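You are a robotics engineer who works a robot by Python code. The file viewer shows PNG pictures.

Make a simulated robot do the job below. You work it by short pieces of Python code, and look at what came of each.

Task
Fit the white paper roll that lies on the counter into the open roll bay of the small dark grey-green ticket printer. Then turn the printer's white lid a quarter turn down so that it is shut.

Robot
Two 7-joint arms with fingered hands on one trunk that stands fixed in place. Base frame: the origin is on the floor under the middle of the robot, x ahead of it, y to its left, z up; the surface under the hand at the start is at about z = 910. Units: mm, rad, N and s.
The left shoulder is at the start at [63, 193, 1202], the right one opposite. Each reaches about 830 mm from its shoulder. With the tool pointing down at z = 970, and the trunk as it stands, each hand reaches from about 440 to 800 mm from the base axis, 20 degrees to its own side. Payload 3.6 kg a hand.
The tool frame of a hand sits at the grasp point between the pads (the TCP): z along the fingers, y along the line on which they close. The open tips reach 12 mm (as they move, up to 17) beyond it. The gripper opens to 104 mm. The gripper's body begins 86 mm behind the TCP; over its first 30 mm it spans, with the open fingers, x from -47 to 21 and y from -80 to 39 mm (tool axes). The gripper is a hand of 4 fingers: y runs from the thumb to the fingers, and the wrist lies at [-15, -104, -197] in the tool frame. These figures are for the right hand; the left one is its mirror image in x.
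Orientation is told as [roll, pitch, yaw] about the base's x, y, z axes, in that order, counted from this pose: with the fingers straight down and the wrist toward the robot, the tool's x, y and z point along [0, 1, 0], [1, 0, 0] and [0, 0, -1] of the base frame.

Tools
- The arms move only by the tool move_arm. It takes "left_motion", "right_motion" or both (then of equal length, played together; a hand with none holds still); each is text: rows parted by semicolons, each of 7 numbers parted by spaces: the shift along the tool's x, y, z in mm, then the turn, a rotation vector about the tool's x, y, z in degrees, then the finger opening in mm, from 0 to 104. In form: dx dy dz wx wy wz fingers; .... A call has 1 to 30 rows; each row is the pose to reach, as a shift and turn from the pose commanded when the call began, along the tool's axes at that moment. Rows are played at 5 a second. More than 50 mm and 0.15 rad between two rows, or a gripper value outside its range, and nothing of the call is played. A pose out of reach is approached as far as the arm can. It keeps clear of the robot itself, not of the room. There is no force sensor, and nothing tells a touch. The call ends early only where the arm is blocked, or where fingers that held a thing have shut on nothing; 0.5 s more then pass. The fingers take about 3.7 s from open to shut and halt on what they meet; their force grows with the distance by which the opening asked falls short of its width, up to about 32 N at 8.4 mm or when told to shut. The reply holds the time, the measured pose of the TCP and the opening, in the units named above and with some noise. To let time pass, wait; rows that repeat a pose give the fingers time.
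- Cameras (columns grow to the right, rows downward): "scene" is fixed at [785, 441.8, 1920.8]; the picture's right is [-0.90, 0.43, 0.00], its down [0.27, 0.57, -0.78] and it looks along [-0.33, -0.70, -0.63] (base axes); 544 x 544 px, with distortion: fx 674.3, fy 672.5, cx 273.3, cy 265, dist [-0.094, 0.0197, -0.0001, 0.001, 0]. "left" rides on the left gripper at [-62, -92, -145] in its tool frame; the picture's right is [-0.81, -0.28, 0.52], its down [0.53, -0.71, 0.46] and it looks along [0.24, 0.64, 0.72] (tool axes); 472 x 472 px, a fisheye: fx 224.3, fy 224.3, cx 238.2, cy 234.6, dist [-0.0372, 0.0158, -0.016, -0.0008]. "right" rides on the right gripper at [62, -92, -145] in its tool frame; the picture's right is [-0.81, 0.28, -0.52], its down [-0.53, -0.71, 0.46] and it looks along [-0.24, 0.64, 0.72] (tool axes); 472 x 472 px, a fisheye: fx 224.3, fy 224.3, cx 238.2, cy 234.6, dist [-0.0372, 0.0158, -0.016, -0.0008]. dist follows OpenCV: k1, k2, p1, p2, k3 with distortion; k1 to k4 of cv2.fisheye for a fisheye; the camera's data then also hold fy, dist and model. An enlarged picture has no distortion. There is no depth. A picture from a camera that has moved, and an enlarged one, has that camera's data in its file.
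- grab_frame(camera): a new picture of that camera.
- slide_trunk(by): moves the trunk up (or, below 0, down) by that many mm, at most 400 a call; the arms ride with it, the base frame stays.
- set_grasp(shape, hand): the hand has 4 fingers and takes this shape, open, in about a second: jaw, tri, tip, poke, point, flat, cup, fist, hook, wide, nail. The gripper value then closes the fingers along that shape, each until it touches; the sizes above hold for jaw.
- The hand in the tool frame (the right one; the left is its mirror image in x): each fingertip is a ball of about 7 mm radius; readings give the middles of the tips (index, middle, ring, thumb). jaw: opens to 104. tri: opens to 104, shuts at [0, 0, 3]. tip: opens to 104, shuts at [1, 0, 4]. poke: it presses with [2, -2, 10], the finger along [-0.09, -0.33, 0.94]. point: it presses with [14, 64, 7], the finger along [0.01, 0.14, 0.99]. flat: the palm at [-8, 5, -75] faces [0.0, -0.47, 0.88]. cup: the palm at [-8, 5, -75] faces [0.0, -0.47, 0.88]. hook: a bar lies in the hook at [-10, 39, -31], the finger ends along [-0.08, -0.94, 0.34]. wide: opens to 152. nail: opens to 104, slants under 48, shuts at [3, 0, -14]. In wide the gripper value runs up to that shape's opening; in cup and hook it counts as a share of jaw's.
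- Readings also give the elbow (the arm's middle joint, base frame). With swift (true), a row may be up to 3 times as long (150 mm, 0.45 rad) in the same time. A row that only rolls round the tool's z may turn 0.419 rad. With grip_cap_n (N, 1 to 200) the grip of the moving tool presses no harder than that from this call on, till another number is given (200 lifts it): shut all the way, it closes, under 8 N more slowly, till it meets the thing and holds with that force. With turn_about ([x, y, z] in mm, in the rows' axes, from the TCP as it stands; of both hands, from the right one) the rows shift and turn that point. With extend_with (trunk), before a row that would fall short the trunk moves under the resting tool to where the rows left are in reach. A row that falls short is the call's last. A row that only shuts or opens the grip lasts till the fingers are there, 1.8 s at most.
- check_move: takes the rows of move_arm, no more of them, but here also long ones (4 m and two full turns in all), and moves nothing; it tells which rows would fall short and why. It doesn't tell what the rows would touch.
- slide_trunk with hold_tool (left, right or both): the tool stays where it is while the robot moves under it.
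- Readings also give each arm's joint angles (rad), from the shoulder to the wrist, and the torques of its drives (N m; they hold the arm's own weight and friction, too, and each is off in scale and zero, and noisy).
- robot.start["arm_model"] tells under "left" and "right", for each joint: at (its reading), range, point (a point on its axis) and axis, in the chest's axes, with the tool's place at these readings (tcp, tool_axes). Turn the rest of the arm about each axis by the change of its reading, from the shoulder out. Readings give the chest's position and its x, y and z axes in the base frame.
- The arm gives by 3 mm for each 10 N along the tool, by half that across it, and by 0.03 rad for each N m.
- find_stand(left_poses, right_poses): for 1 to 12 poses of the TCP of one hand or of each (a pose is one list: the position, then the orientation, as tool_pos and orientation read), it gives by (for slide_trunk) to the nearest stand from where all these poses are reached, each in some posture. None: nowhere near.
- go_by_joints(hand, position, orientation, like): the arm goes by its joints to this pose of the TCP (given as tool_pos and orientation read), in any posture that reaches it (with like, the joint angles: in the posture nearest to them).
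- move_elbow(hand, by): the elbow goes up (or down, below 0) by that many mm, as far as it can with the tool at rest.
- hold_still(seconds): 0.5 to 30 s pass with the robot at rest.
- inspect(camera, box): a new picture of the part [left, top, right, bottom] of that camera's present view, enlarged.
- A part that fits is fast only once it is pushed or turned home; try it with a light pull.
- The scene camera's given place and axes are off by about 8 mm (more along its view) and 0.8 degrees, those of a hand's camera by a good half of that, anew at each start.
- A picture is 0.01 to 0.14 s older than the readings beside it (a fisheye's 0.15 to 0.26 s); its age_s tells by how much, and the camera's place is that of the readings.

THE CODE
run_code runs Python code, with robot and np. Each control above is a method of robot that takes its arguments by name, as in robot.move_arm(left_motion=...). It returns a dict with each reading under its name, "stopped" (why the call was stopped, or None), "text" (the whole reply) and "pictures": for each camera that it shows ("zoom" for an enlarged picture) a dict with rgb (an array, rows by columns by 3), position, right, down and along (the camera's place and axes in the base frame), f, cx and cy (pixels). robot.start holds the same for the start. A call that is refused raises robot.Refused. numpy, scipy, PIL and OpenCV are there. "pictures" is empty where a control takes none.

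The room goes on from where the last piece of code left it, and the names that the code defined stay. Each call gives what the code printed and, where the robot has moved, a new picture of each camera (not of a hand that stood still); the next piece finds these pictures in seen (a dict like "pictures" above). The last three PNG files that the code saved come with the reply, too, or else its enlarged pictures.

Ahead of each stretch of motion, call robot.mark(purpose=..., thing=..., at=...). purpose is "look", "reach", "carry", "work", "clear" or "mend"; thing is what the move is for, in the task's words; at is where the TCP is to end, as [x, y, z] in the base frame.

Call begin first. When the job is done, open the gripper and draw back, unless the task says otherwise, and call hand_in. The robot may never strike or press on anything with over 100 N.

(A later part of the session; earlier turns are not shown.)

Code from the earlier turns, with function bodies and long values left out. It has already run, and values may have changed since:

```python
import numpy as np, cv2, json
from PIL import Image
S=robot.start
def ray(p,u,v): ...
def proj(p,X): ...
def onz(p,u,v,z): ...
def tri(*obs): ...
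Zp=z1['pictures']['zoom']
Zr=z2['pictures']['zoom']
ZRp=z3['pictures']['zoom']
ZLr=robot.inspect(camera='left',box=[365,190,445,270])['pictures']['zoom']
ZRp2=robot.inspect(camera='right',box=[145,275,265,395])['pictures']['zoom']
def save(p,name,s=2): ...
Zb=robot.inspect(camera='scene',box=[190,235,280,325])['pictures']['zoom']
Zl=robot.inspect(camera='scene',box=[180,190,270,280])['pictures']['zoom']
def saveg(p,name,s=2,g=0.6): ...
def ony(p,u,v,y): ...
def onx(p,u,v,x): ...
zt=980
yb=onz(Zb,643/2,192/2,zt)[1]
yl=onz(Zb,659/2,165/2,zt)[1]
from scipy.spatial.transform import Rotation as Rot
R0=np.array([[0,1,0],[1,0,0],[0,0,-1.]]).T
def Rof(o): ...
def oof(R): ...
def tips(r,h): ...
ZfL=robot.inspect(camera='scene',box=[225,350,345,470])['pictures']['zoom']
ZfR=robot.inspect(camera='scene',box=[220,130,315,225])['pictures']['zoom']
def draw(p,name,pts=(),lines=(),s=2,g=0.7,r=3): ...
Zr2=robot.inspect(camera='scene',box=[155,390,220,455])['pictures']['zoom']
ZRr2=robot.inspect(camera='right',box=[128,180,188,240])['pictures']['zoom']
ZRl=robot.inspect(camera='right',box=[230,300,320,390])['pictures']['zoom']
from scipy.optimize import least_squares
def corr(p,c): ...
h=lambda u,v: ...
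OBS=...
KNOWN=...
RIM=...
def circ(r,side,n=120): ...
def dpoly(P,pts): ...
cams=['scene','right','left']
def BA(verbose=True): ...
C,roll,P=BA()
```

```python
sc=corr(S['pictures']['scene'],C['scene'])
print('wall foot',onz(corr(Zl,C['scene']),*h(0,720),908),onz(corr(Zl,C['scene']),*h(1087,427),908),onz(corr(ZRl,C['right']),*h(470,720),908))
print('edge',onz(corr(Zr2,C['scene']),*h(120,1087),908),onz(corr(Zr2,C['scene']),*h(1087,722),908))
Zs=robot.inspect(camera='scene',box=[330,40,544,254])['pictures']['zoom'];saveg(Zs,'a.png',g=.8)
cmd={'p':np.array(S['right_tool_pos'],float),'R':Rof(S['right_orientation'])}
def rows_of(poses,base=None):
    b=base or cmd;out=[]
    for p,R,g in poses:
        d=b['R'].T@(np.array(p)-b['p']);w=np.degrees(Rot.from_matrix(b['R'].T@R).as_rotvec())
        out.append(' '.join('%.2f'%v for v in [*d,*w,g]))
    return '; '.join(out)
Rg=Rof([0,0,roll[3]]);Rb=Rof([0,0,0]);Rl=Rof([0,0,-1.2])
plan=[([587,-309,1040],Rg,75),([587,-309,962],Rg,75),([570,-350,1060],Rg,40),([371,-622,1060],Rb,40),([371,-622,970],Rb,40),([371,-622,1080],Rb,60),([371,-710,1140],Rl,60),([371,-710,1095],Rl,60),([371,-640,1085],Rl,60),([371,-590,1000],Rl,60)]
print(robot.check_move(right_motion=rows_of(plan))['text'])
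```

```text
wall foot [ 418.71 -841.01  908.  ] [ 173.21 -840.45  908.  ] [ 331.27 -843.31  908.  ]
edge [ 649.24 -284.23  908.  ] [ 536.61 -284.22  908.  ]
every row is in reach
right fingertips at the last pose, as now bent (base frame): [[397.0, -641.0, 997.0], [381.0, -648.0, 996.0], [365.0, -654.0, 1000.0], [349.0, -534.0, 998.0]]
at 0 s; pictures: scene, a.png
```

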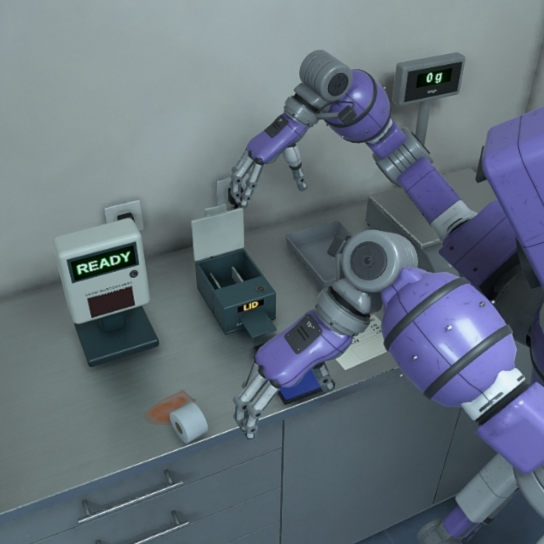

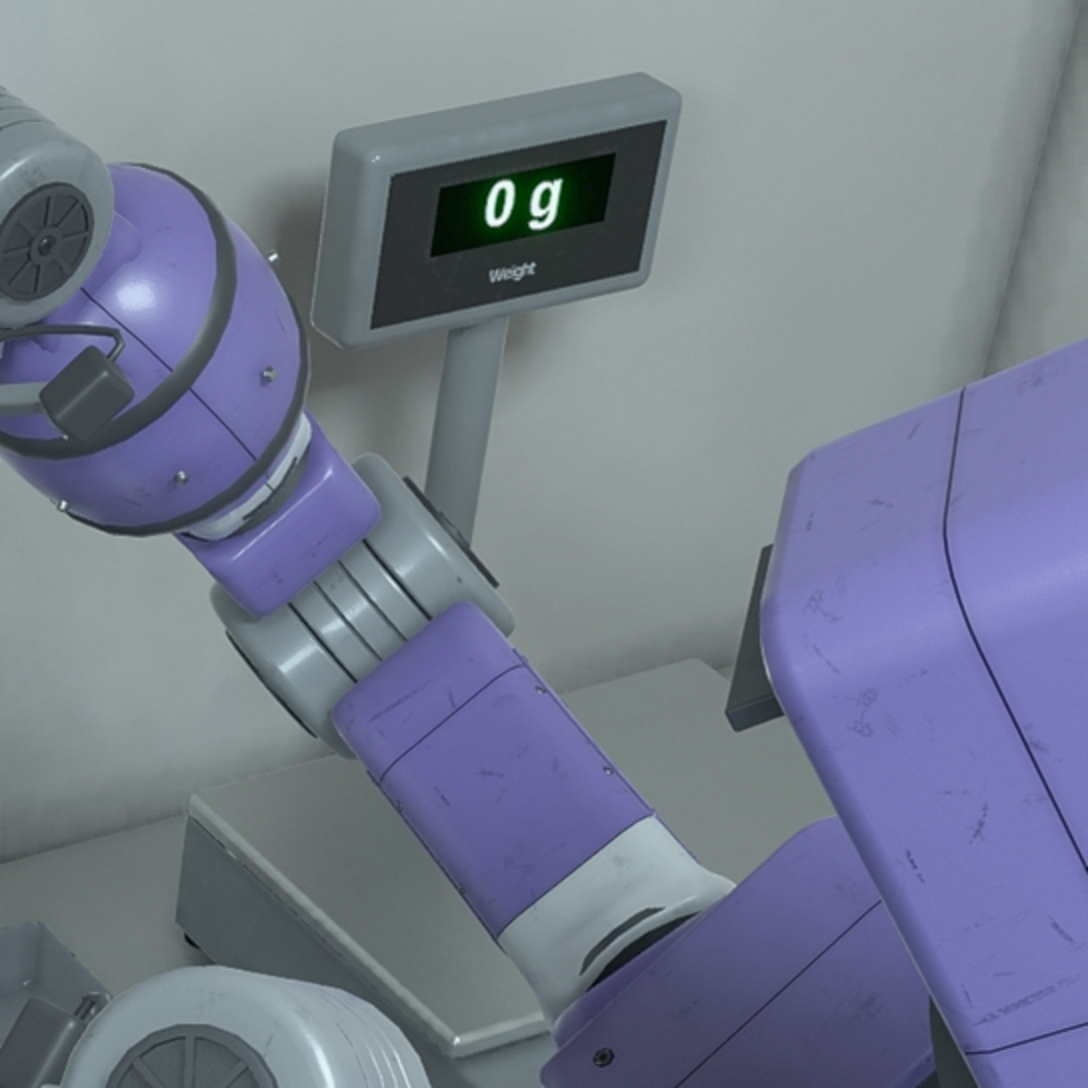

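```python
from scipy.spatial.transform import Slerp
from math import comb
cmd['g']=104.
def ease(n):
    t=np.arange(1,n+1)/n;return t*t*(3-2*t)
def bez(ctrl,s):
    ctrl=np.array(ctrl,float);k=len(ctrl)-1;t=np.linspace(0,1,400)[:,None]
    Q=sum(comb(k,i)*t**i*(1-t)**(k-i)*ctrl[i] for i in range(k+1))
    L=np.r_[0,np.cumsum(np.linalg.norm(np.diff(Q,axis=0),axis=1))]
    if L[-1]<1e-6: return np.repeat(ctrl[:1],len(s),0)
    return np.stack([np.interp(s*L[-1],L,Q[:,j]) for j in range(3)],1)
def path(p,R=None,g=None,n=8,via=(),base=None):
    b=base or cmd;R=b['R'] if R is None else R;g=b['g'] if g is None else g;s=ease(n)
    Ps=bez([b['p'],*via,p],s);Rs=Slerp([0,1],Rot.from_matrix([b['R'],R]))(s).as_matrix()
    return [(Ps[i],Rs[i],b['g']+(g-b['g'])*(i+1)/n) for i in range(n)]
def show(r):
    print('stopped',r['stopped'],'t',r['t'])
    for k in ('right_tool_pos','right_orientation','right_opening','right_fingertips','right_joint angles','right_joint torques','right_elbow','chest position'): print(' ',k,r[k])
def play(poses,**kw):
    global last
    r=robot.move_arm(right_motion=rows_of(poses),**kw);last=r
    cmd['p'],cmd['R'],cmd['g']=np.array(poses[-1][0],float),poses[-1][1],poses[-1][2]
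    print([l for l in r['text'].split('\n') if not l.startswith(('left_','right_','chest','trunk','t:'))]);show(r);print('  cmd',cmd['p'],oof(cmd['R']).round(3).tolist())
    return r
robot.mark(purpose='reach',thing='white paper roll',at=[587,-309,962])
r=robot.set_grasp(shape='tri',hand='right');show(r)
r=play(path([586.5,-309,1020],Rg,76,n=14,via=[[570,-320,1150]]))
```

```text
stopped None t 0.9
  right_tool_pos [344.4, -470.3, 1268.5]
  right_orientation [-0.001, 0.0, 0.001]
  right_opening 102.5
  right_fingertips [[8.8, 57.9, 2.3], [-8.7, 59.0, 4.4], [-25.0, -7.0, -50.7], [-0.2, -59.0, 2.1]]
  right_joint angles [1.356, 1.731, -0.082, 1.742, 1.758, -1.731, 0.159]
  right_joint torques [4.05, 7.97, 4.5, -0.75, -0.06, 0.63, -0.01]
  right_elbow [44.4, -501.7, 1253.1]
  chest position [44.7, 0.5, 1210.4]
["right joints allow a turn about the tool's z of: [1.92, -1.396]"]
stopped None t 4.2
  right_tool_pos [585.5, -307.5, 1019.5]
  right_orientation [-0.001, -0.002, 0.223]
  right_opening 73.2
  right_fingertips [[9.5, 44.2, 4.4], [-8.9, 42.8, 4.2], [-25.1, -6.6, -55.4], [0.3, -40.3, 2.8]]
  right_joint angles [-0.368, 2.264, 0.478, 1.642, 1.824, -0.501, 0.332]
  right_joint torques [14.45, 5.47, 5.22, -2.77, -0.05, 0.67, -0.02]
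  right_elbow [228.6, -422.4, 1327.2]
  chest position [44.7, 0.5, 1210.4]
  cmd [ 586.5 -309.  1020. ] [0.0, 0.0, 0.22]
at 4 s; pictures: scene, right
```

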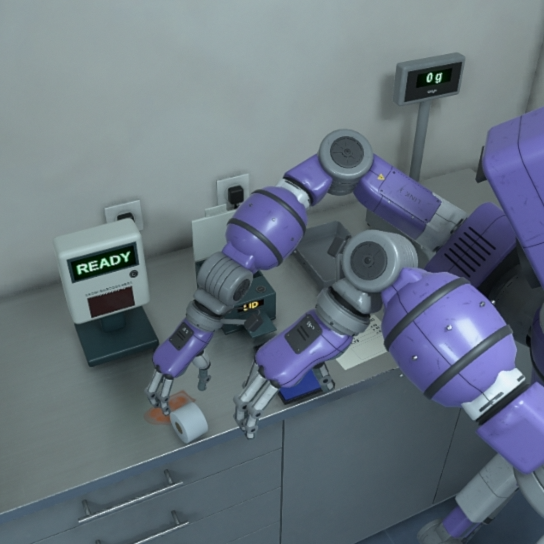

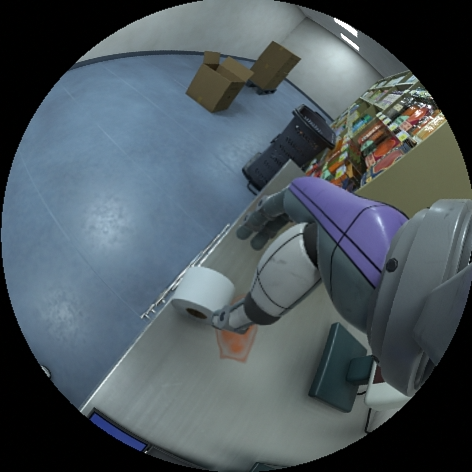

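```python
r1=last
ZR3=robot.inspect(camera='right',box=[160,255,270,365])['pictures']['zoom']
ZS3=robot.inspect(camera='scene',box=[135,355,225,445])['pictures']['zoom']
ZL3=robot.inspect(camera='left',box=[355,160,455,260])['pictures']['zoom']
draw(corr(ZR3,C['right']),'a.png',pts=[P['stA'],P['stB'],P['core_m'],*tips(r1,'right')],lines=[circ(roll,1),circ(roll,-1)],g=.9)
draw(corr(ZS3,C['scene']),'b.png',pts=tips(r1,'right'),lines=[circ(roll,1),circ(roll,-1)],r=int(2*7*ZS3['f']/1160),g=.9)
draw(corr(ZL3,C['left']),'c.png',pts=tips(r1,'right'),lines=[circ(roll,1),circ(roll,-1)],g=.9)
print(ZR3['position'],ZR3['along'])
```

```text
[ 482.7 -268.3 1164.1] [ 0.68 -0.1  -0.72]
at 4 s; pictures: a.png, b.png, c.png
```

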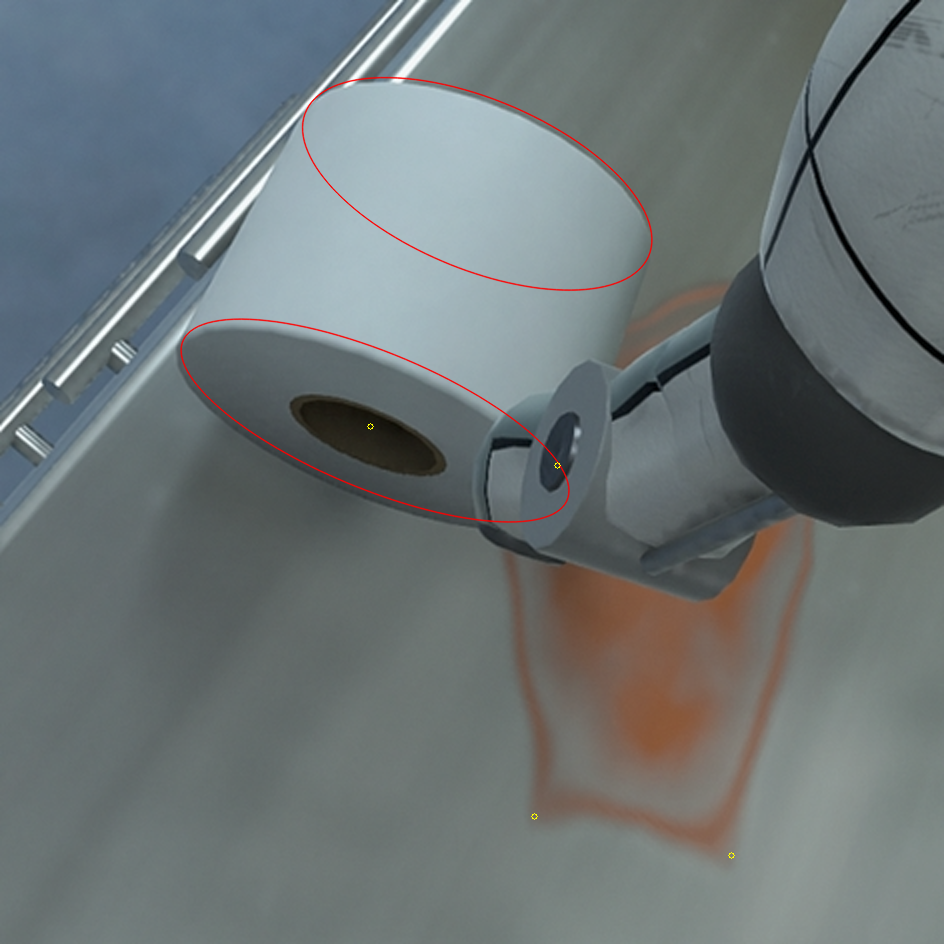

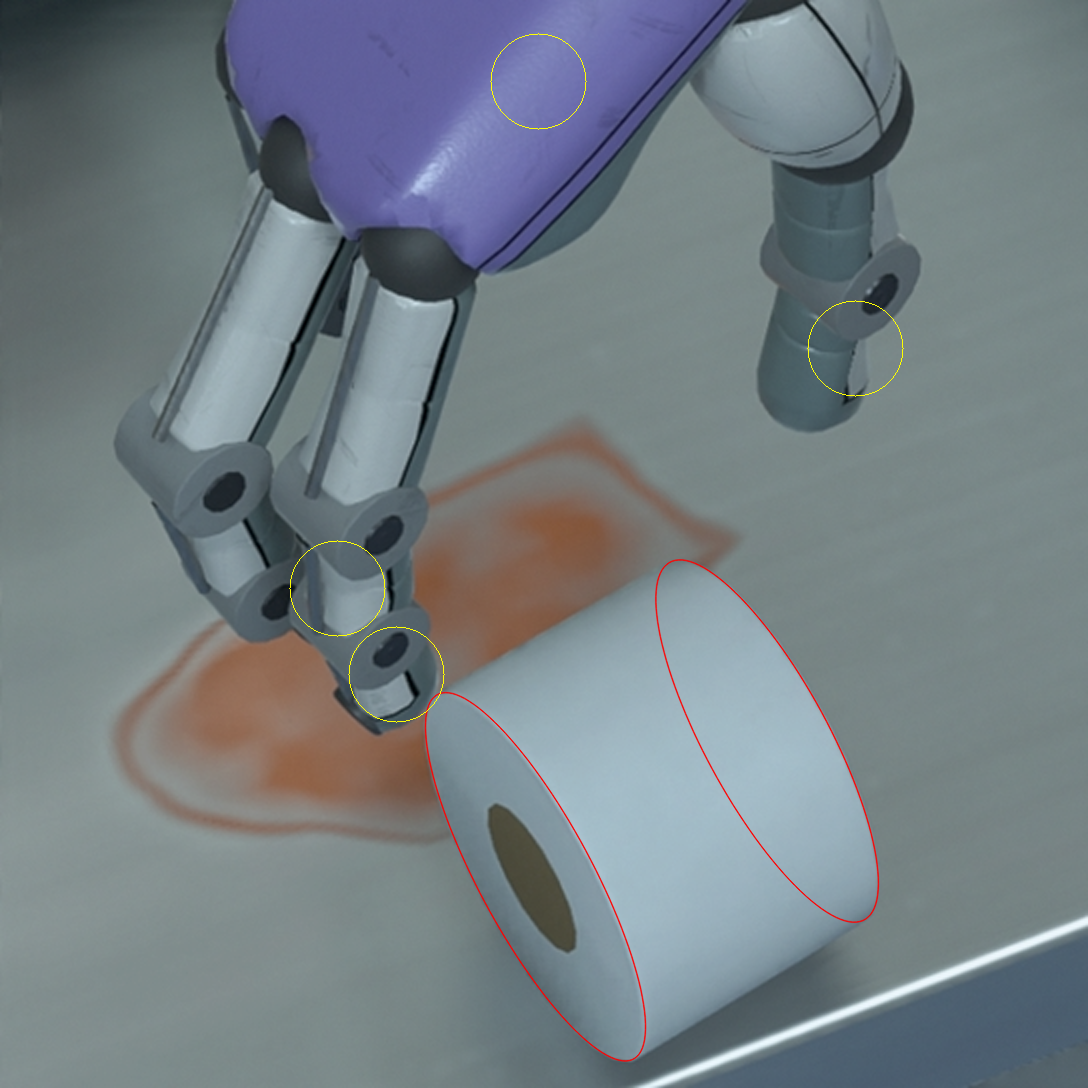

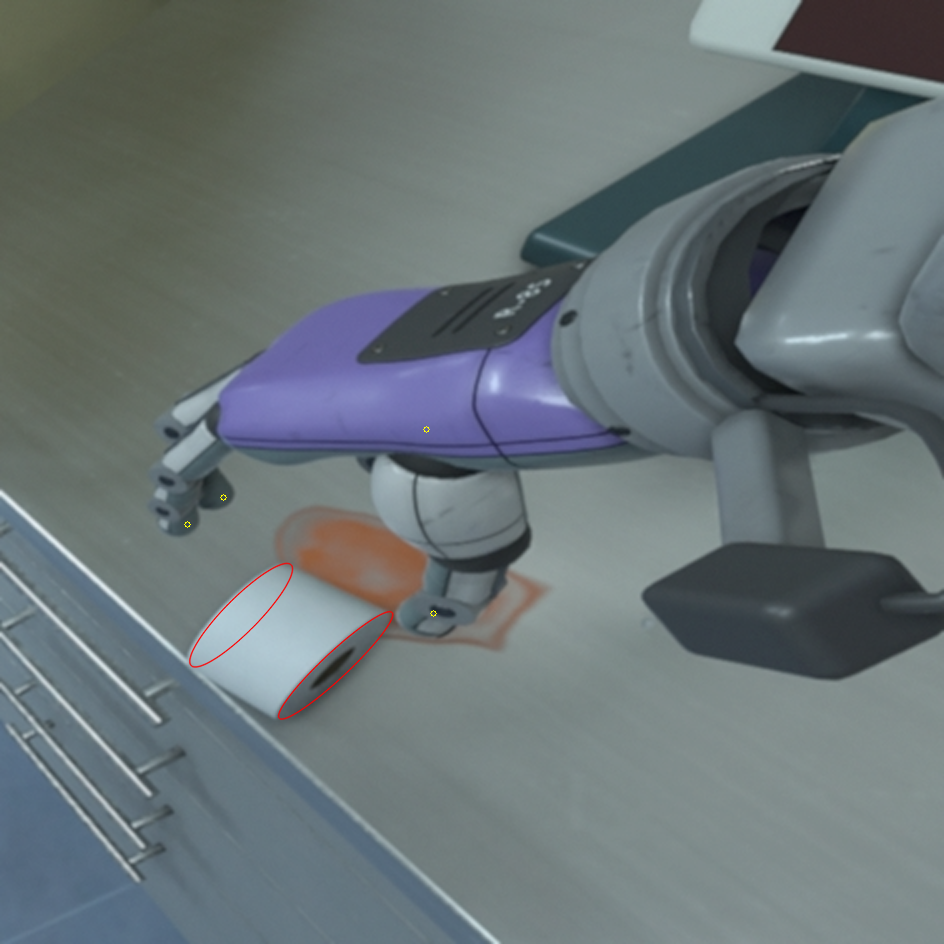

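```python
OBS['stA'].append(('right',ZR3,h(532,826)));OBS['stB'].append(('right',ZR3,h(730,868)));OBS['core_m'].append(('right',ZR3,h(368,435)))
RIM+=[('right',ZR3,-1,[h(*q) for q in [(178,358),(240,328),(340,346),(440,391),(220,420),(320,480),(440,522)]]),
('right',ZR3,1,[h(*q) for q in [(330,90),(390,82),(480,101),(570,146),(635,205)]])]
C,roll,P=BA()
g=robot.inspect(camera='scene',box=[135,355,225,445]);ZS3=g['pictures']['zoom'];print(g.keys())
draw(corr(ZS3,C['scene']),'b.png',pts=tips(r1,'right'),lines=[circ(roll,1),circ(roll,-1)],r=int(2*7*ZS3['f']/1160),g=.9)
print(robot.check_move(right_motion='0 0 0 0 0 0 76')['text']);print(tips(r1,'right'))
```

```text
cost 8.244189794285857 158 max 1.2604145669070392 110
scene [ 0.09  0.46 -0.21] [1.41 0.91 3.72]
right [-0.09 -0.35 -0.29] [-0.57 -0.42 -3.09]
left [ 0.12  0.17 -0.13] [ 0.96 -1.64 -4.1 ]
roll [ 585.71 -309.37  939.49    0.22   30.7    41.42] 12.59995462458674 [1.34 2.19 2.54 0.01 0.25 0.37]
stA [ 547.64 -378.02  908.88] [1.41 2.4  2.71]
stB [ 562.52 -412.59  908.72] [1.44 2.52 2.68]
button [ 336.84 -539.24  986.78] [1.53 2.53 2.66]
tray1 [ 398.51 -448.5   951.14] [1.45 2.39 2.65]
tray2 [ 343.28 -447.91  951.63] [1.47 2.37 2.68]
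lid_tp [ 430.04 -686.69 1093.93] [1.6  2.83 2.41]
lid_tm [ 312.3  -687.73 1093.95] [1.67 2.79 2.44]
lid_bm [ 312.41 -685.81  989.99] [1.73 2.95 2.84]
lid_bp [ 429.96 -685.19  990.  ] [1.68 3.02 2.81]
tab_tp [ 395.64 -696.09 1109.93] [1.61 2.86 2.46]
tab_tm [ 346.85 -697.41 1108.88] [1.64 2.94 2.56]
tab_bp [ 396.15 -694.91 1095.44] [1.62 2.88 2.5 ]
tab_bm [ 346.7  -696.41 1094.5 ] [1.65 2.95 2.61]
g2 [ 344.47 -679.08  947.44] [1.73 3.11 3.18]
g1 [ 398.59 -678.59  947.94] [1.71 3.08 3.07]
back_m [ 312.4  -684.12  984.53] [1.73 2.95 2.86]
back_p [ 430.23 -683.29  984.45] [1.68 3.03 2.83]
core_m [ 565.71 -313.67  938.88] [1.49 2.22 3.13]
dict_keys(['stopped', 'text', '5.91 times; it has an f, cx and cy of its own', 'pictures'])
every row is in reach
right fingertips at the last pose, as now bent (base frame): [[627.0, -289.0, 1016.0], [629.0, -307.0, 1016.0], [584.0, -334.0, 1076.0], [544.0, -317.0, 1017.0]]
[[ 626.51 -288.46 1015.18]
 [ 629.22 -306.72 1015.39]
 [ 584.49 -333.41 1074.91]
 [ 546.14 -316.12 1016.62]]
at 4 s; pictures: scene, b.png
```

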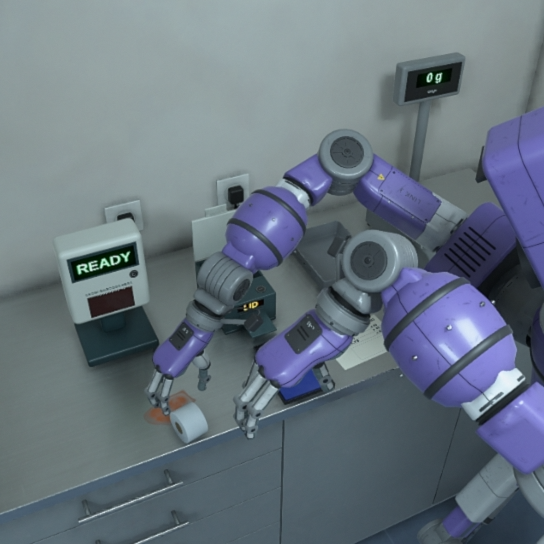

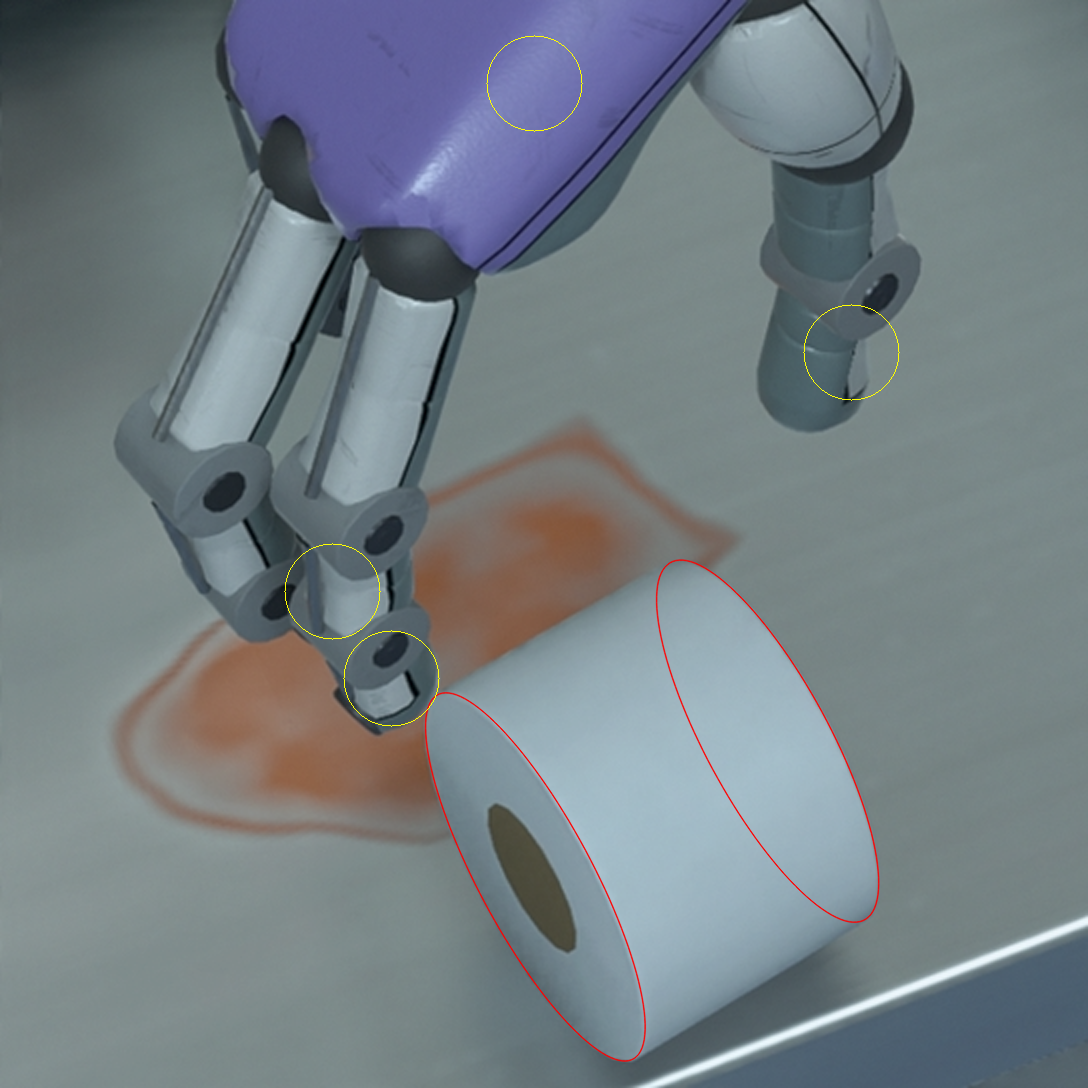

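```python
robot.mark(purpose='reach',thing='white paper roll',at=[586,-310,963])
r=play(path([586.2,-310.2,963.3],Rg,76,n=6));r2=r
ZS4=robot.inspect(camera='scene',box=[140,370,230,460])['pictures']['zoom']
ZR4=robot.inspect(camera='right',box=[160,200,310,350])['pictures']['zoom']
draw(corr(ZS4,C['scene']),'a.png',pts=tips(r,'right'),lines=[circ(roll,1),circ(roll,-1)],r=int(2*7*ZS4['f']/1200),g=.9)
draw(corr(ZR4,C['right']),'b.png',pts=tips(r,'right'),lines=[circ(roll,1),circ(roll,-1)],g=.9)
print(tips(r,'right'))
```

```text
["right joints allow a turn about the tool's z of: [0.0, 0.0]"]
stopped None t 5.8
  right_tool_pos [587.4, -309.7, 965.0]
  right_orientation [0.001, -0.002, 0.222]
  right_opening 74.0
  right_fingertips [[9.0, 45.2, 4.6], [-9.8, 44.5, 4.1], [-25.2, -6.8, -55.7], [0.6, -45.4, 2.6]]
  right_joint angles [-0.473, 2.306, 0.408, 1.634, 1.735, -0.339, 0.428]
  right_joint torques [14.89, 5.57, 4.95, -2.7, -0.04, 0.55, 0.03]
  right_elbow [249.9, -418.5, 1316.8]
  chest position [44.6, 0.6, 1210.8]
  cmd [ 586.2 -310.2  963.3] [0.0, 0.0, 0.22]
[[ 629.52 -290.96  960.5 ]
 [ 632.97 -309.46  960.98]
 [ 586.22 -335.86 1020.66]
 [ 542.99 -319.11  962.31]]
at 6 s; pictures: scene, right, a.png, b.png
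```

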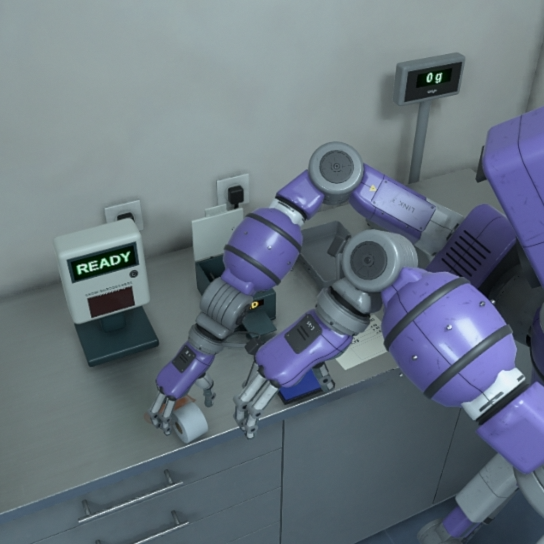

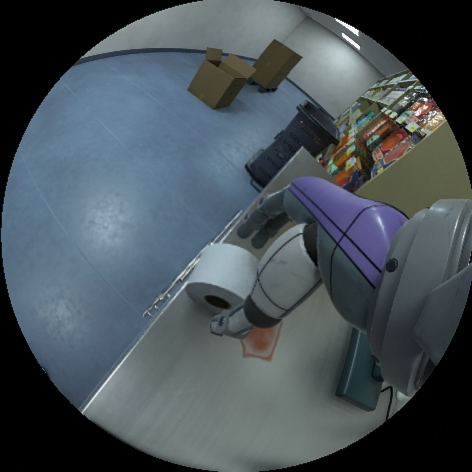

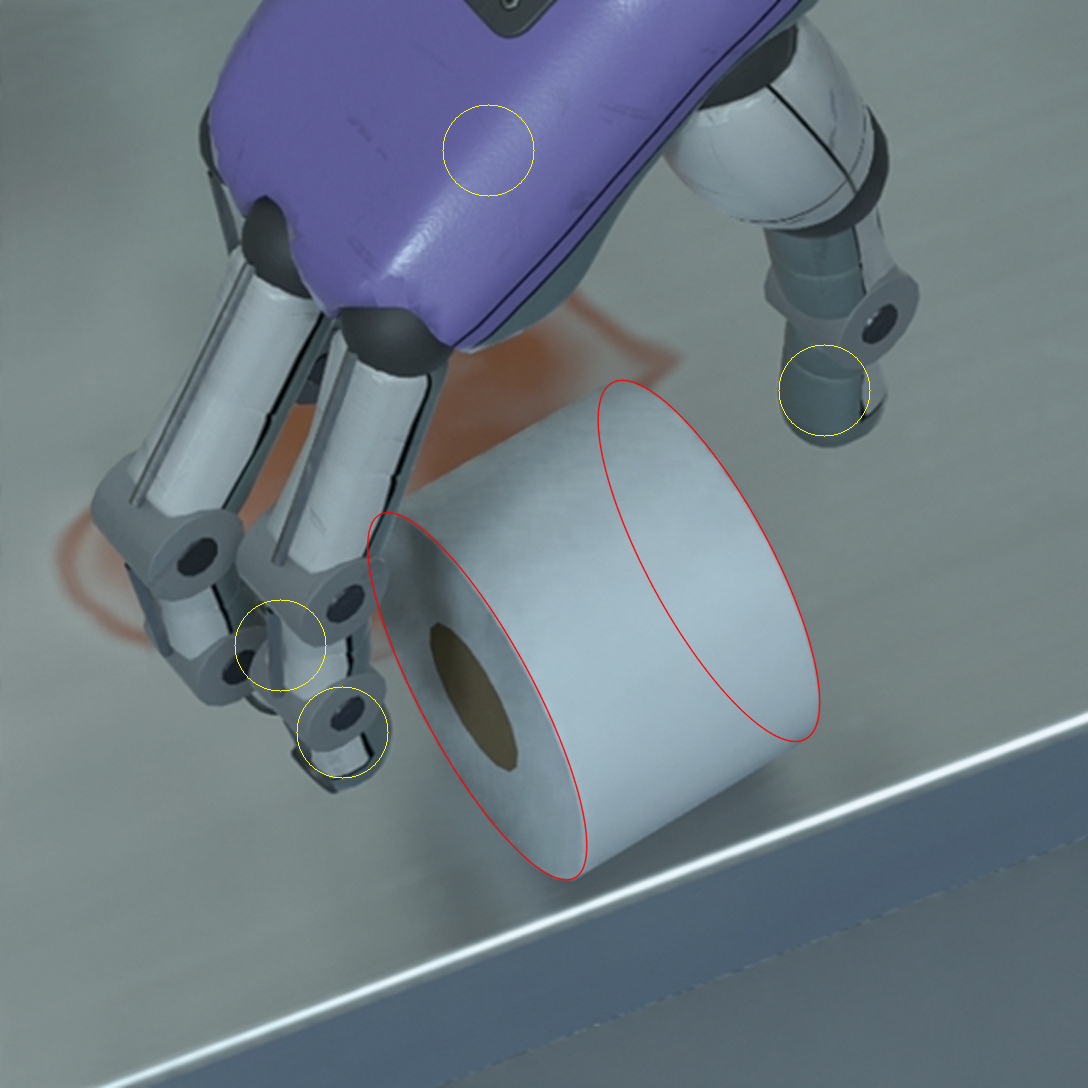

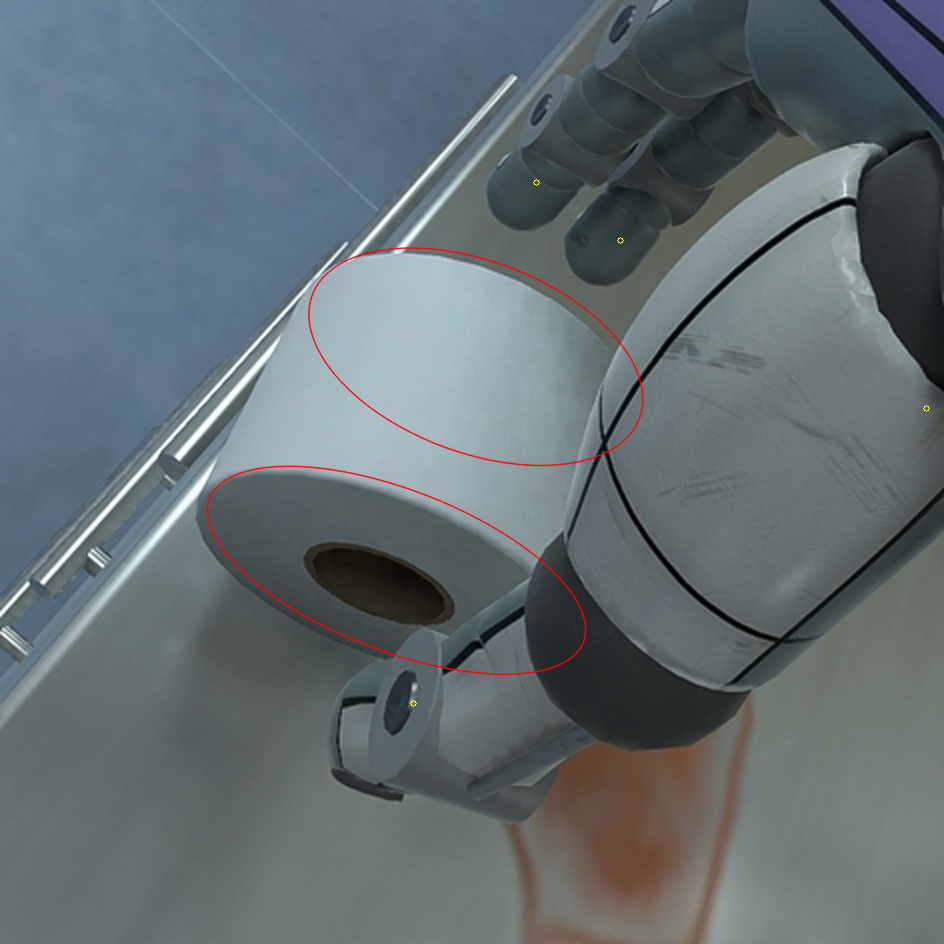

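```python
pg=[584.7,-310.4,962.5]
robot.mark(purpose='reach',thing='white paper roll',at=pg)
r=play([(pg,Rg,70),(pg,Rg,30)],grip_cap_n=18);r3=r
ZS4=robot.inspect(camera='scene',box=[140,370,230,460])['pictures']['zoom']
ZR4=robot.inspect(camera='right',box=[160,200,310,350])['pictures']['zoom']
draw(corr(ZS4,C['scene']),'a.png',pts=tips(r,'right'),lines=[circ(roll,1),circ(roll,-1)],r=int(2*7*ZS4['f']/1200),g=.9)
draw(corr(ZR4,C['right']),'b.png',pts=tips(r,'right'),lines=[circ(roll,1),circ(roll,-1)],g=.9)
print(tips(r,'right'))
```

```text
["right joints allow a turn about the tool's z of: [0.0, 0.0]"]
stopped None t 7.5
  right_tool_pos [584.9, -309.2, 963.0]
  right_orientation [0.001, -0.002, 0.222]
  right_opening 35.0
  right_fingertips [[9.1, 24.0, 3.7], [-8.4, 24.5, 4.8], [-24.9, -6.6, -59.9], [-0.6, -27.4, 3.6]]
  right_joint angles [-0.471, 2.307, 0.403, 1.639, 1.726, -0.333, 0.44]
  right_joint torques [15.4, 5.05, 5.04, -2.66, -0.06, 0.63, 0.01]
  right_elbow [249.9, -418.5, 1316.8]
  chest position [44.6, 0.5, 1210.8]
  cmd [ 584.7 -310.4  962.5] [0.0, 0.0, 0.22]
[[ 606.31 -295.03  959.36]
 [ 610.66 -311.99  958.24]
 [ 583.84 -335.03 1022.86]
 [ 558.31 -315.81  959.34]]
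at 7 s; pictures: scene, right, a.png, b.png
```

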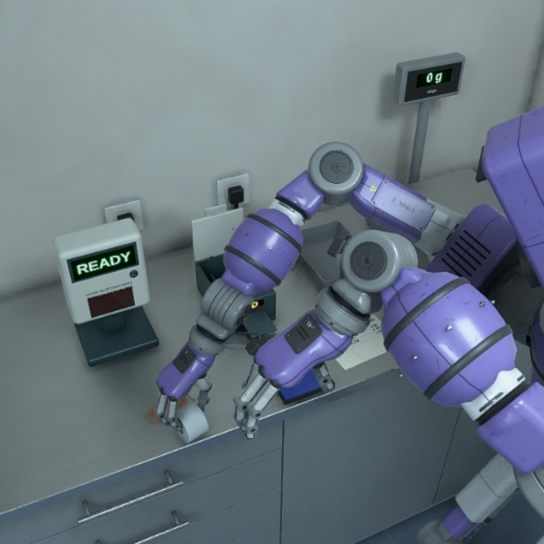

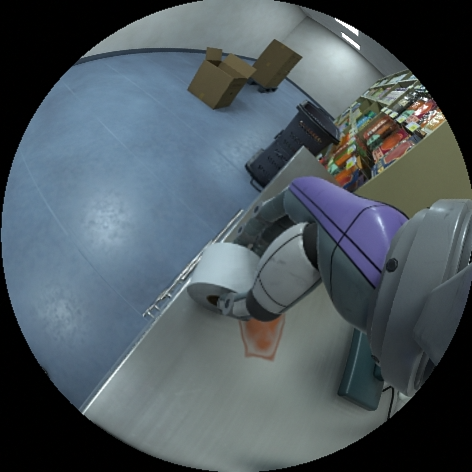

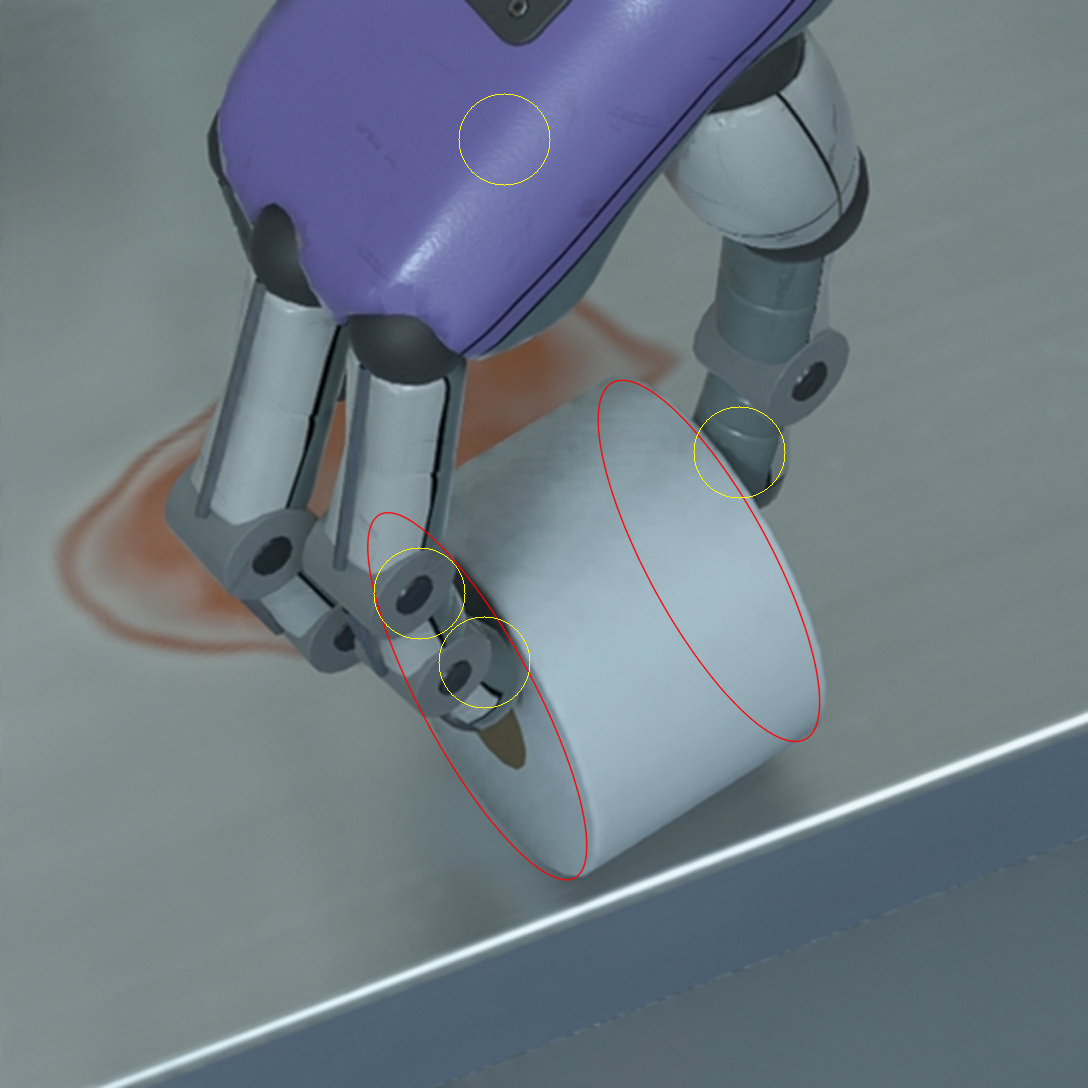

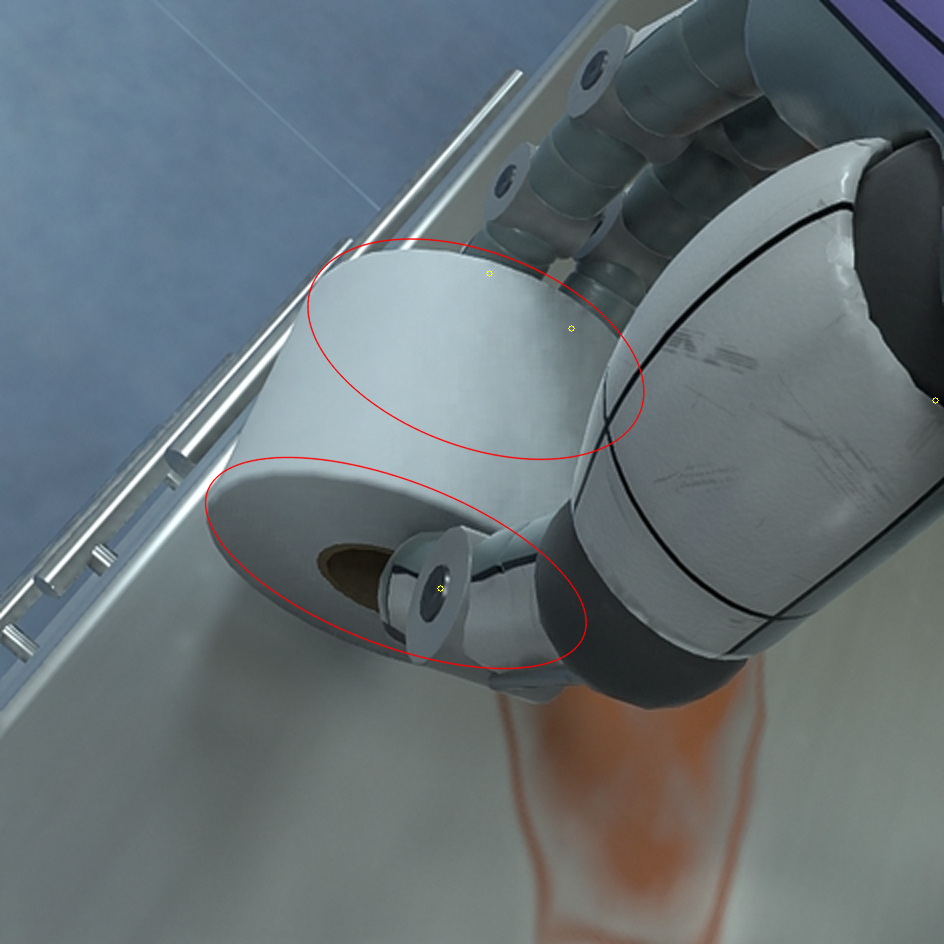

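```python
Rb=Rof([0,0,0.005])
pl=path([372.5,-626,1055],Rb,30,n=18,via=[[584,-311,1075],[560,-350,1085],[385,-610,1100]])
print(np.array([p[0] for p in pl]))
ck=robot.check_move(right_motion=rows_of(pl));print(ck['text'])
if 'every row is in reach' in ck['text']:
    robot.mark(purpose='carry',thing='white paper roll',at=[372.5,-626,971])
    r=play(pl);r4=r
```

```text
[[ 584.66 -310.44  966.54]
 [ 584.39 -310.82  978.02]
 [ 583.23 -312.58  995.9 ]
 [ 579.41 -318.42 1018.39]
 [ 570.15 -332.54 1040.81]
 [ 555.23 -355.14 1057.59]
 [ 537.   -382.63 1068.52]
 [ 517.05 -412.57 1075.48]
 [ 496.3  -443.61 1079.71]
 [ 475.41 -474.77 1081.92]
 [ 454.96 -505.18 1082.49]
 [ 435.52 -534.01 1081.62]
 [ 417.63 -560.44 1079.42]
 [ 401.87 -583.63 1075.9 ]
 [ 388.83 -602.7  1071.07]
 [ 379.21 -616.62 1064.97]
 [ 373.83 -624.22 1058.36]
 [ 372.5  -626.   1055.  ]]
every row is in reach
right fingertips at the last pose, as now bent (base frame): [[395.0, -616.0, 1051.0], [396.0, -633.0, 1051.0], [365.0, -650.0, 1115.0], [344.0, -625.0, 1052.0]]
["right joints allow a turn about the tool's z of: [1.745, -0.524]"]
stopped None t 11.5
  right_tool_pos [372.3, -624.7, 1054.5]
  right_orientation [-0.002, 0.005, 0.004]
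  right_opening 34.4
  right_fingertips [[9.1, 24.0, 3.7], [-8.4, 24.5, 4.8], [-24.6, -5.2, -64.7], [-0.6, -27.4, 3.6]]
  right_joint angles [0.379, 1.171, 0.853, 1.408, 1.257, -1.63, -0.461]
  right_joint torques [5.42, 16.55, 4.28, 3.51, 0.34, 0.64, 0.03]
  right_elbow [77.2, -488.7, 1098.1]
  chest position [44.8, 0.5, 1210.4]
  cmd [ 372.5 -626.  1055. ] [0.0, 0.0, 0.005]
at 12 s; pictures: scene, right
```

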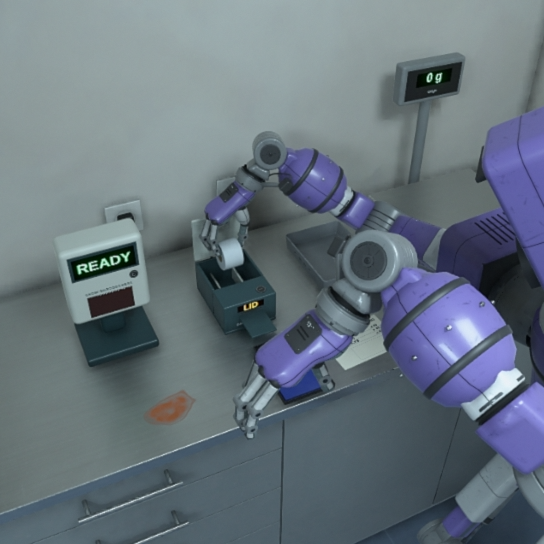

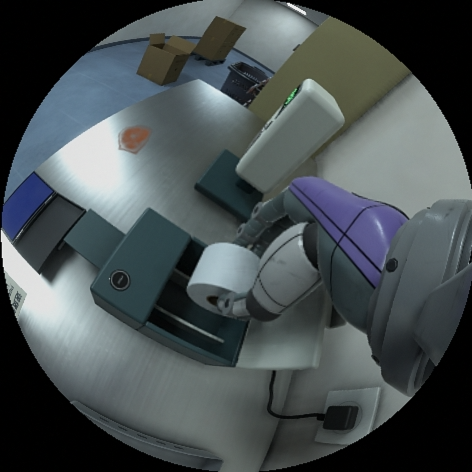

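```python
q=corr(Zs,C['scene'])
b=onz(q,*h(188,945),908);print('scale foot',b)
b2=onz(q,*h(177,920),918);print('scale low corner',b2)
t=ony(q,*h(190,797),b2[1]);print('scale top back',t)
print('scale top front',onz(q,*h(455,1040),t[2]),'far',onz(q,*h(700,660),t[2]))
print('tray',onz(corr(Zp,C['scene']),425,180,908),tri((corr(Zp,C['scene']),421,129),(corr(ZRp,C['right']),281,320)),onz(corr(ZRp,C['right']),123,271,955))
ZS5=robot.inspect(camera='scene',box=[185,215,275,305])['pictures']['zoom']
ZR5=robot.inspect(camera='right',box=[95,205,265,375])['pictures']['zoom']
Rt=Rof(r3['right_orientation']);roll_t=Rt.T@(roll[:3]-np.array(r3['right_tool_pos']));roll_t[1]=-1.4;print(roll_t)
def roll_at(r):
    R=Rof(r['right_orientation']);return np.r_[np.array(r['right_tool_pos'])+R@roll_t,r['right_orientation'][2],roll[4:]]
rr=roll_at(r4)
pts=[P[k] for k in P]
draw(corr(ZS5,C['scene']),'a.png',pts=pts,lines=[circ(rr,1),circ(rr,-1)],g=.7)
draw(corr(ZR5,C['right']),'b.png',pts=pts,lines=[circ(rr,1),circ(rr,-1),[P['g1'],P['g1']+[-.5,97,0]],[P['g2'],P['g2']+[-.5,97,0]]],g=.6)
```

```text
scale foot [ -57.04 -734.77  908.  ]
scale low corner [ -55.43 -744.88  918.  ]
scale top back [ -54.77 -744.88  994.52]
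scale top front [ -57.19 -517.49  994.52] far [-378.76 -745.31  994.52]
tray [ 178.4  -729.47  908.  ] (array([ 182.39, -732.25,  951.31]), [1.4, 1.4]) [ 182.38 -534.42  955.  ]
[-0.37 -1.4  23.51]
at 12 s; pictures: a.png, b.png
```

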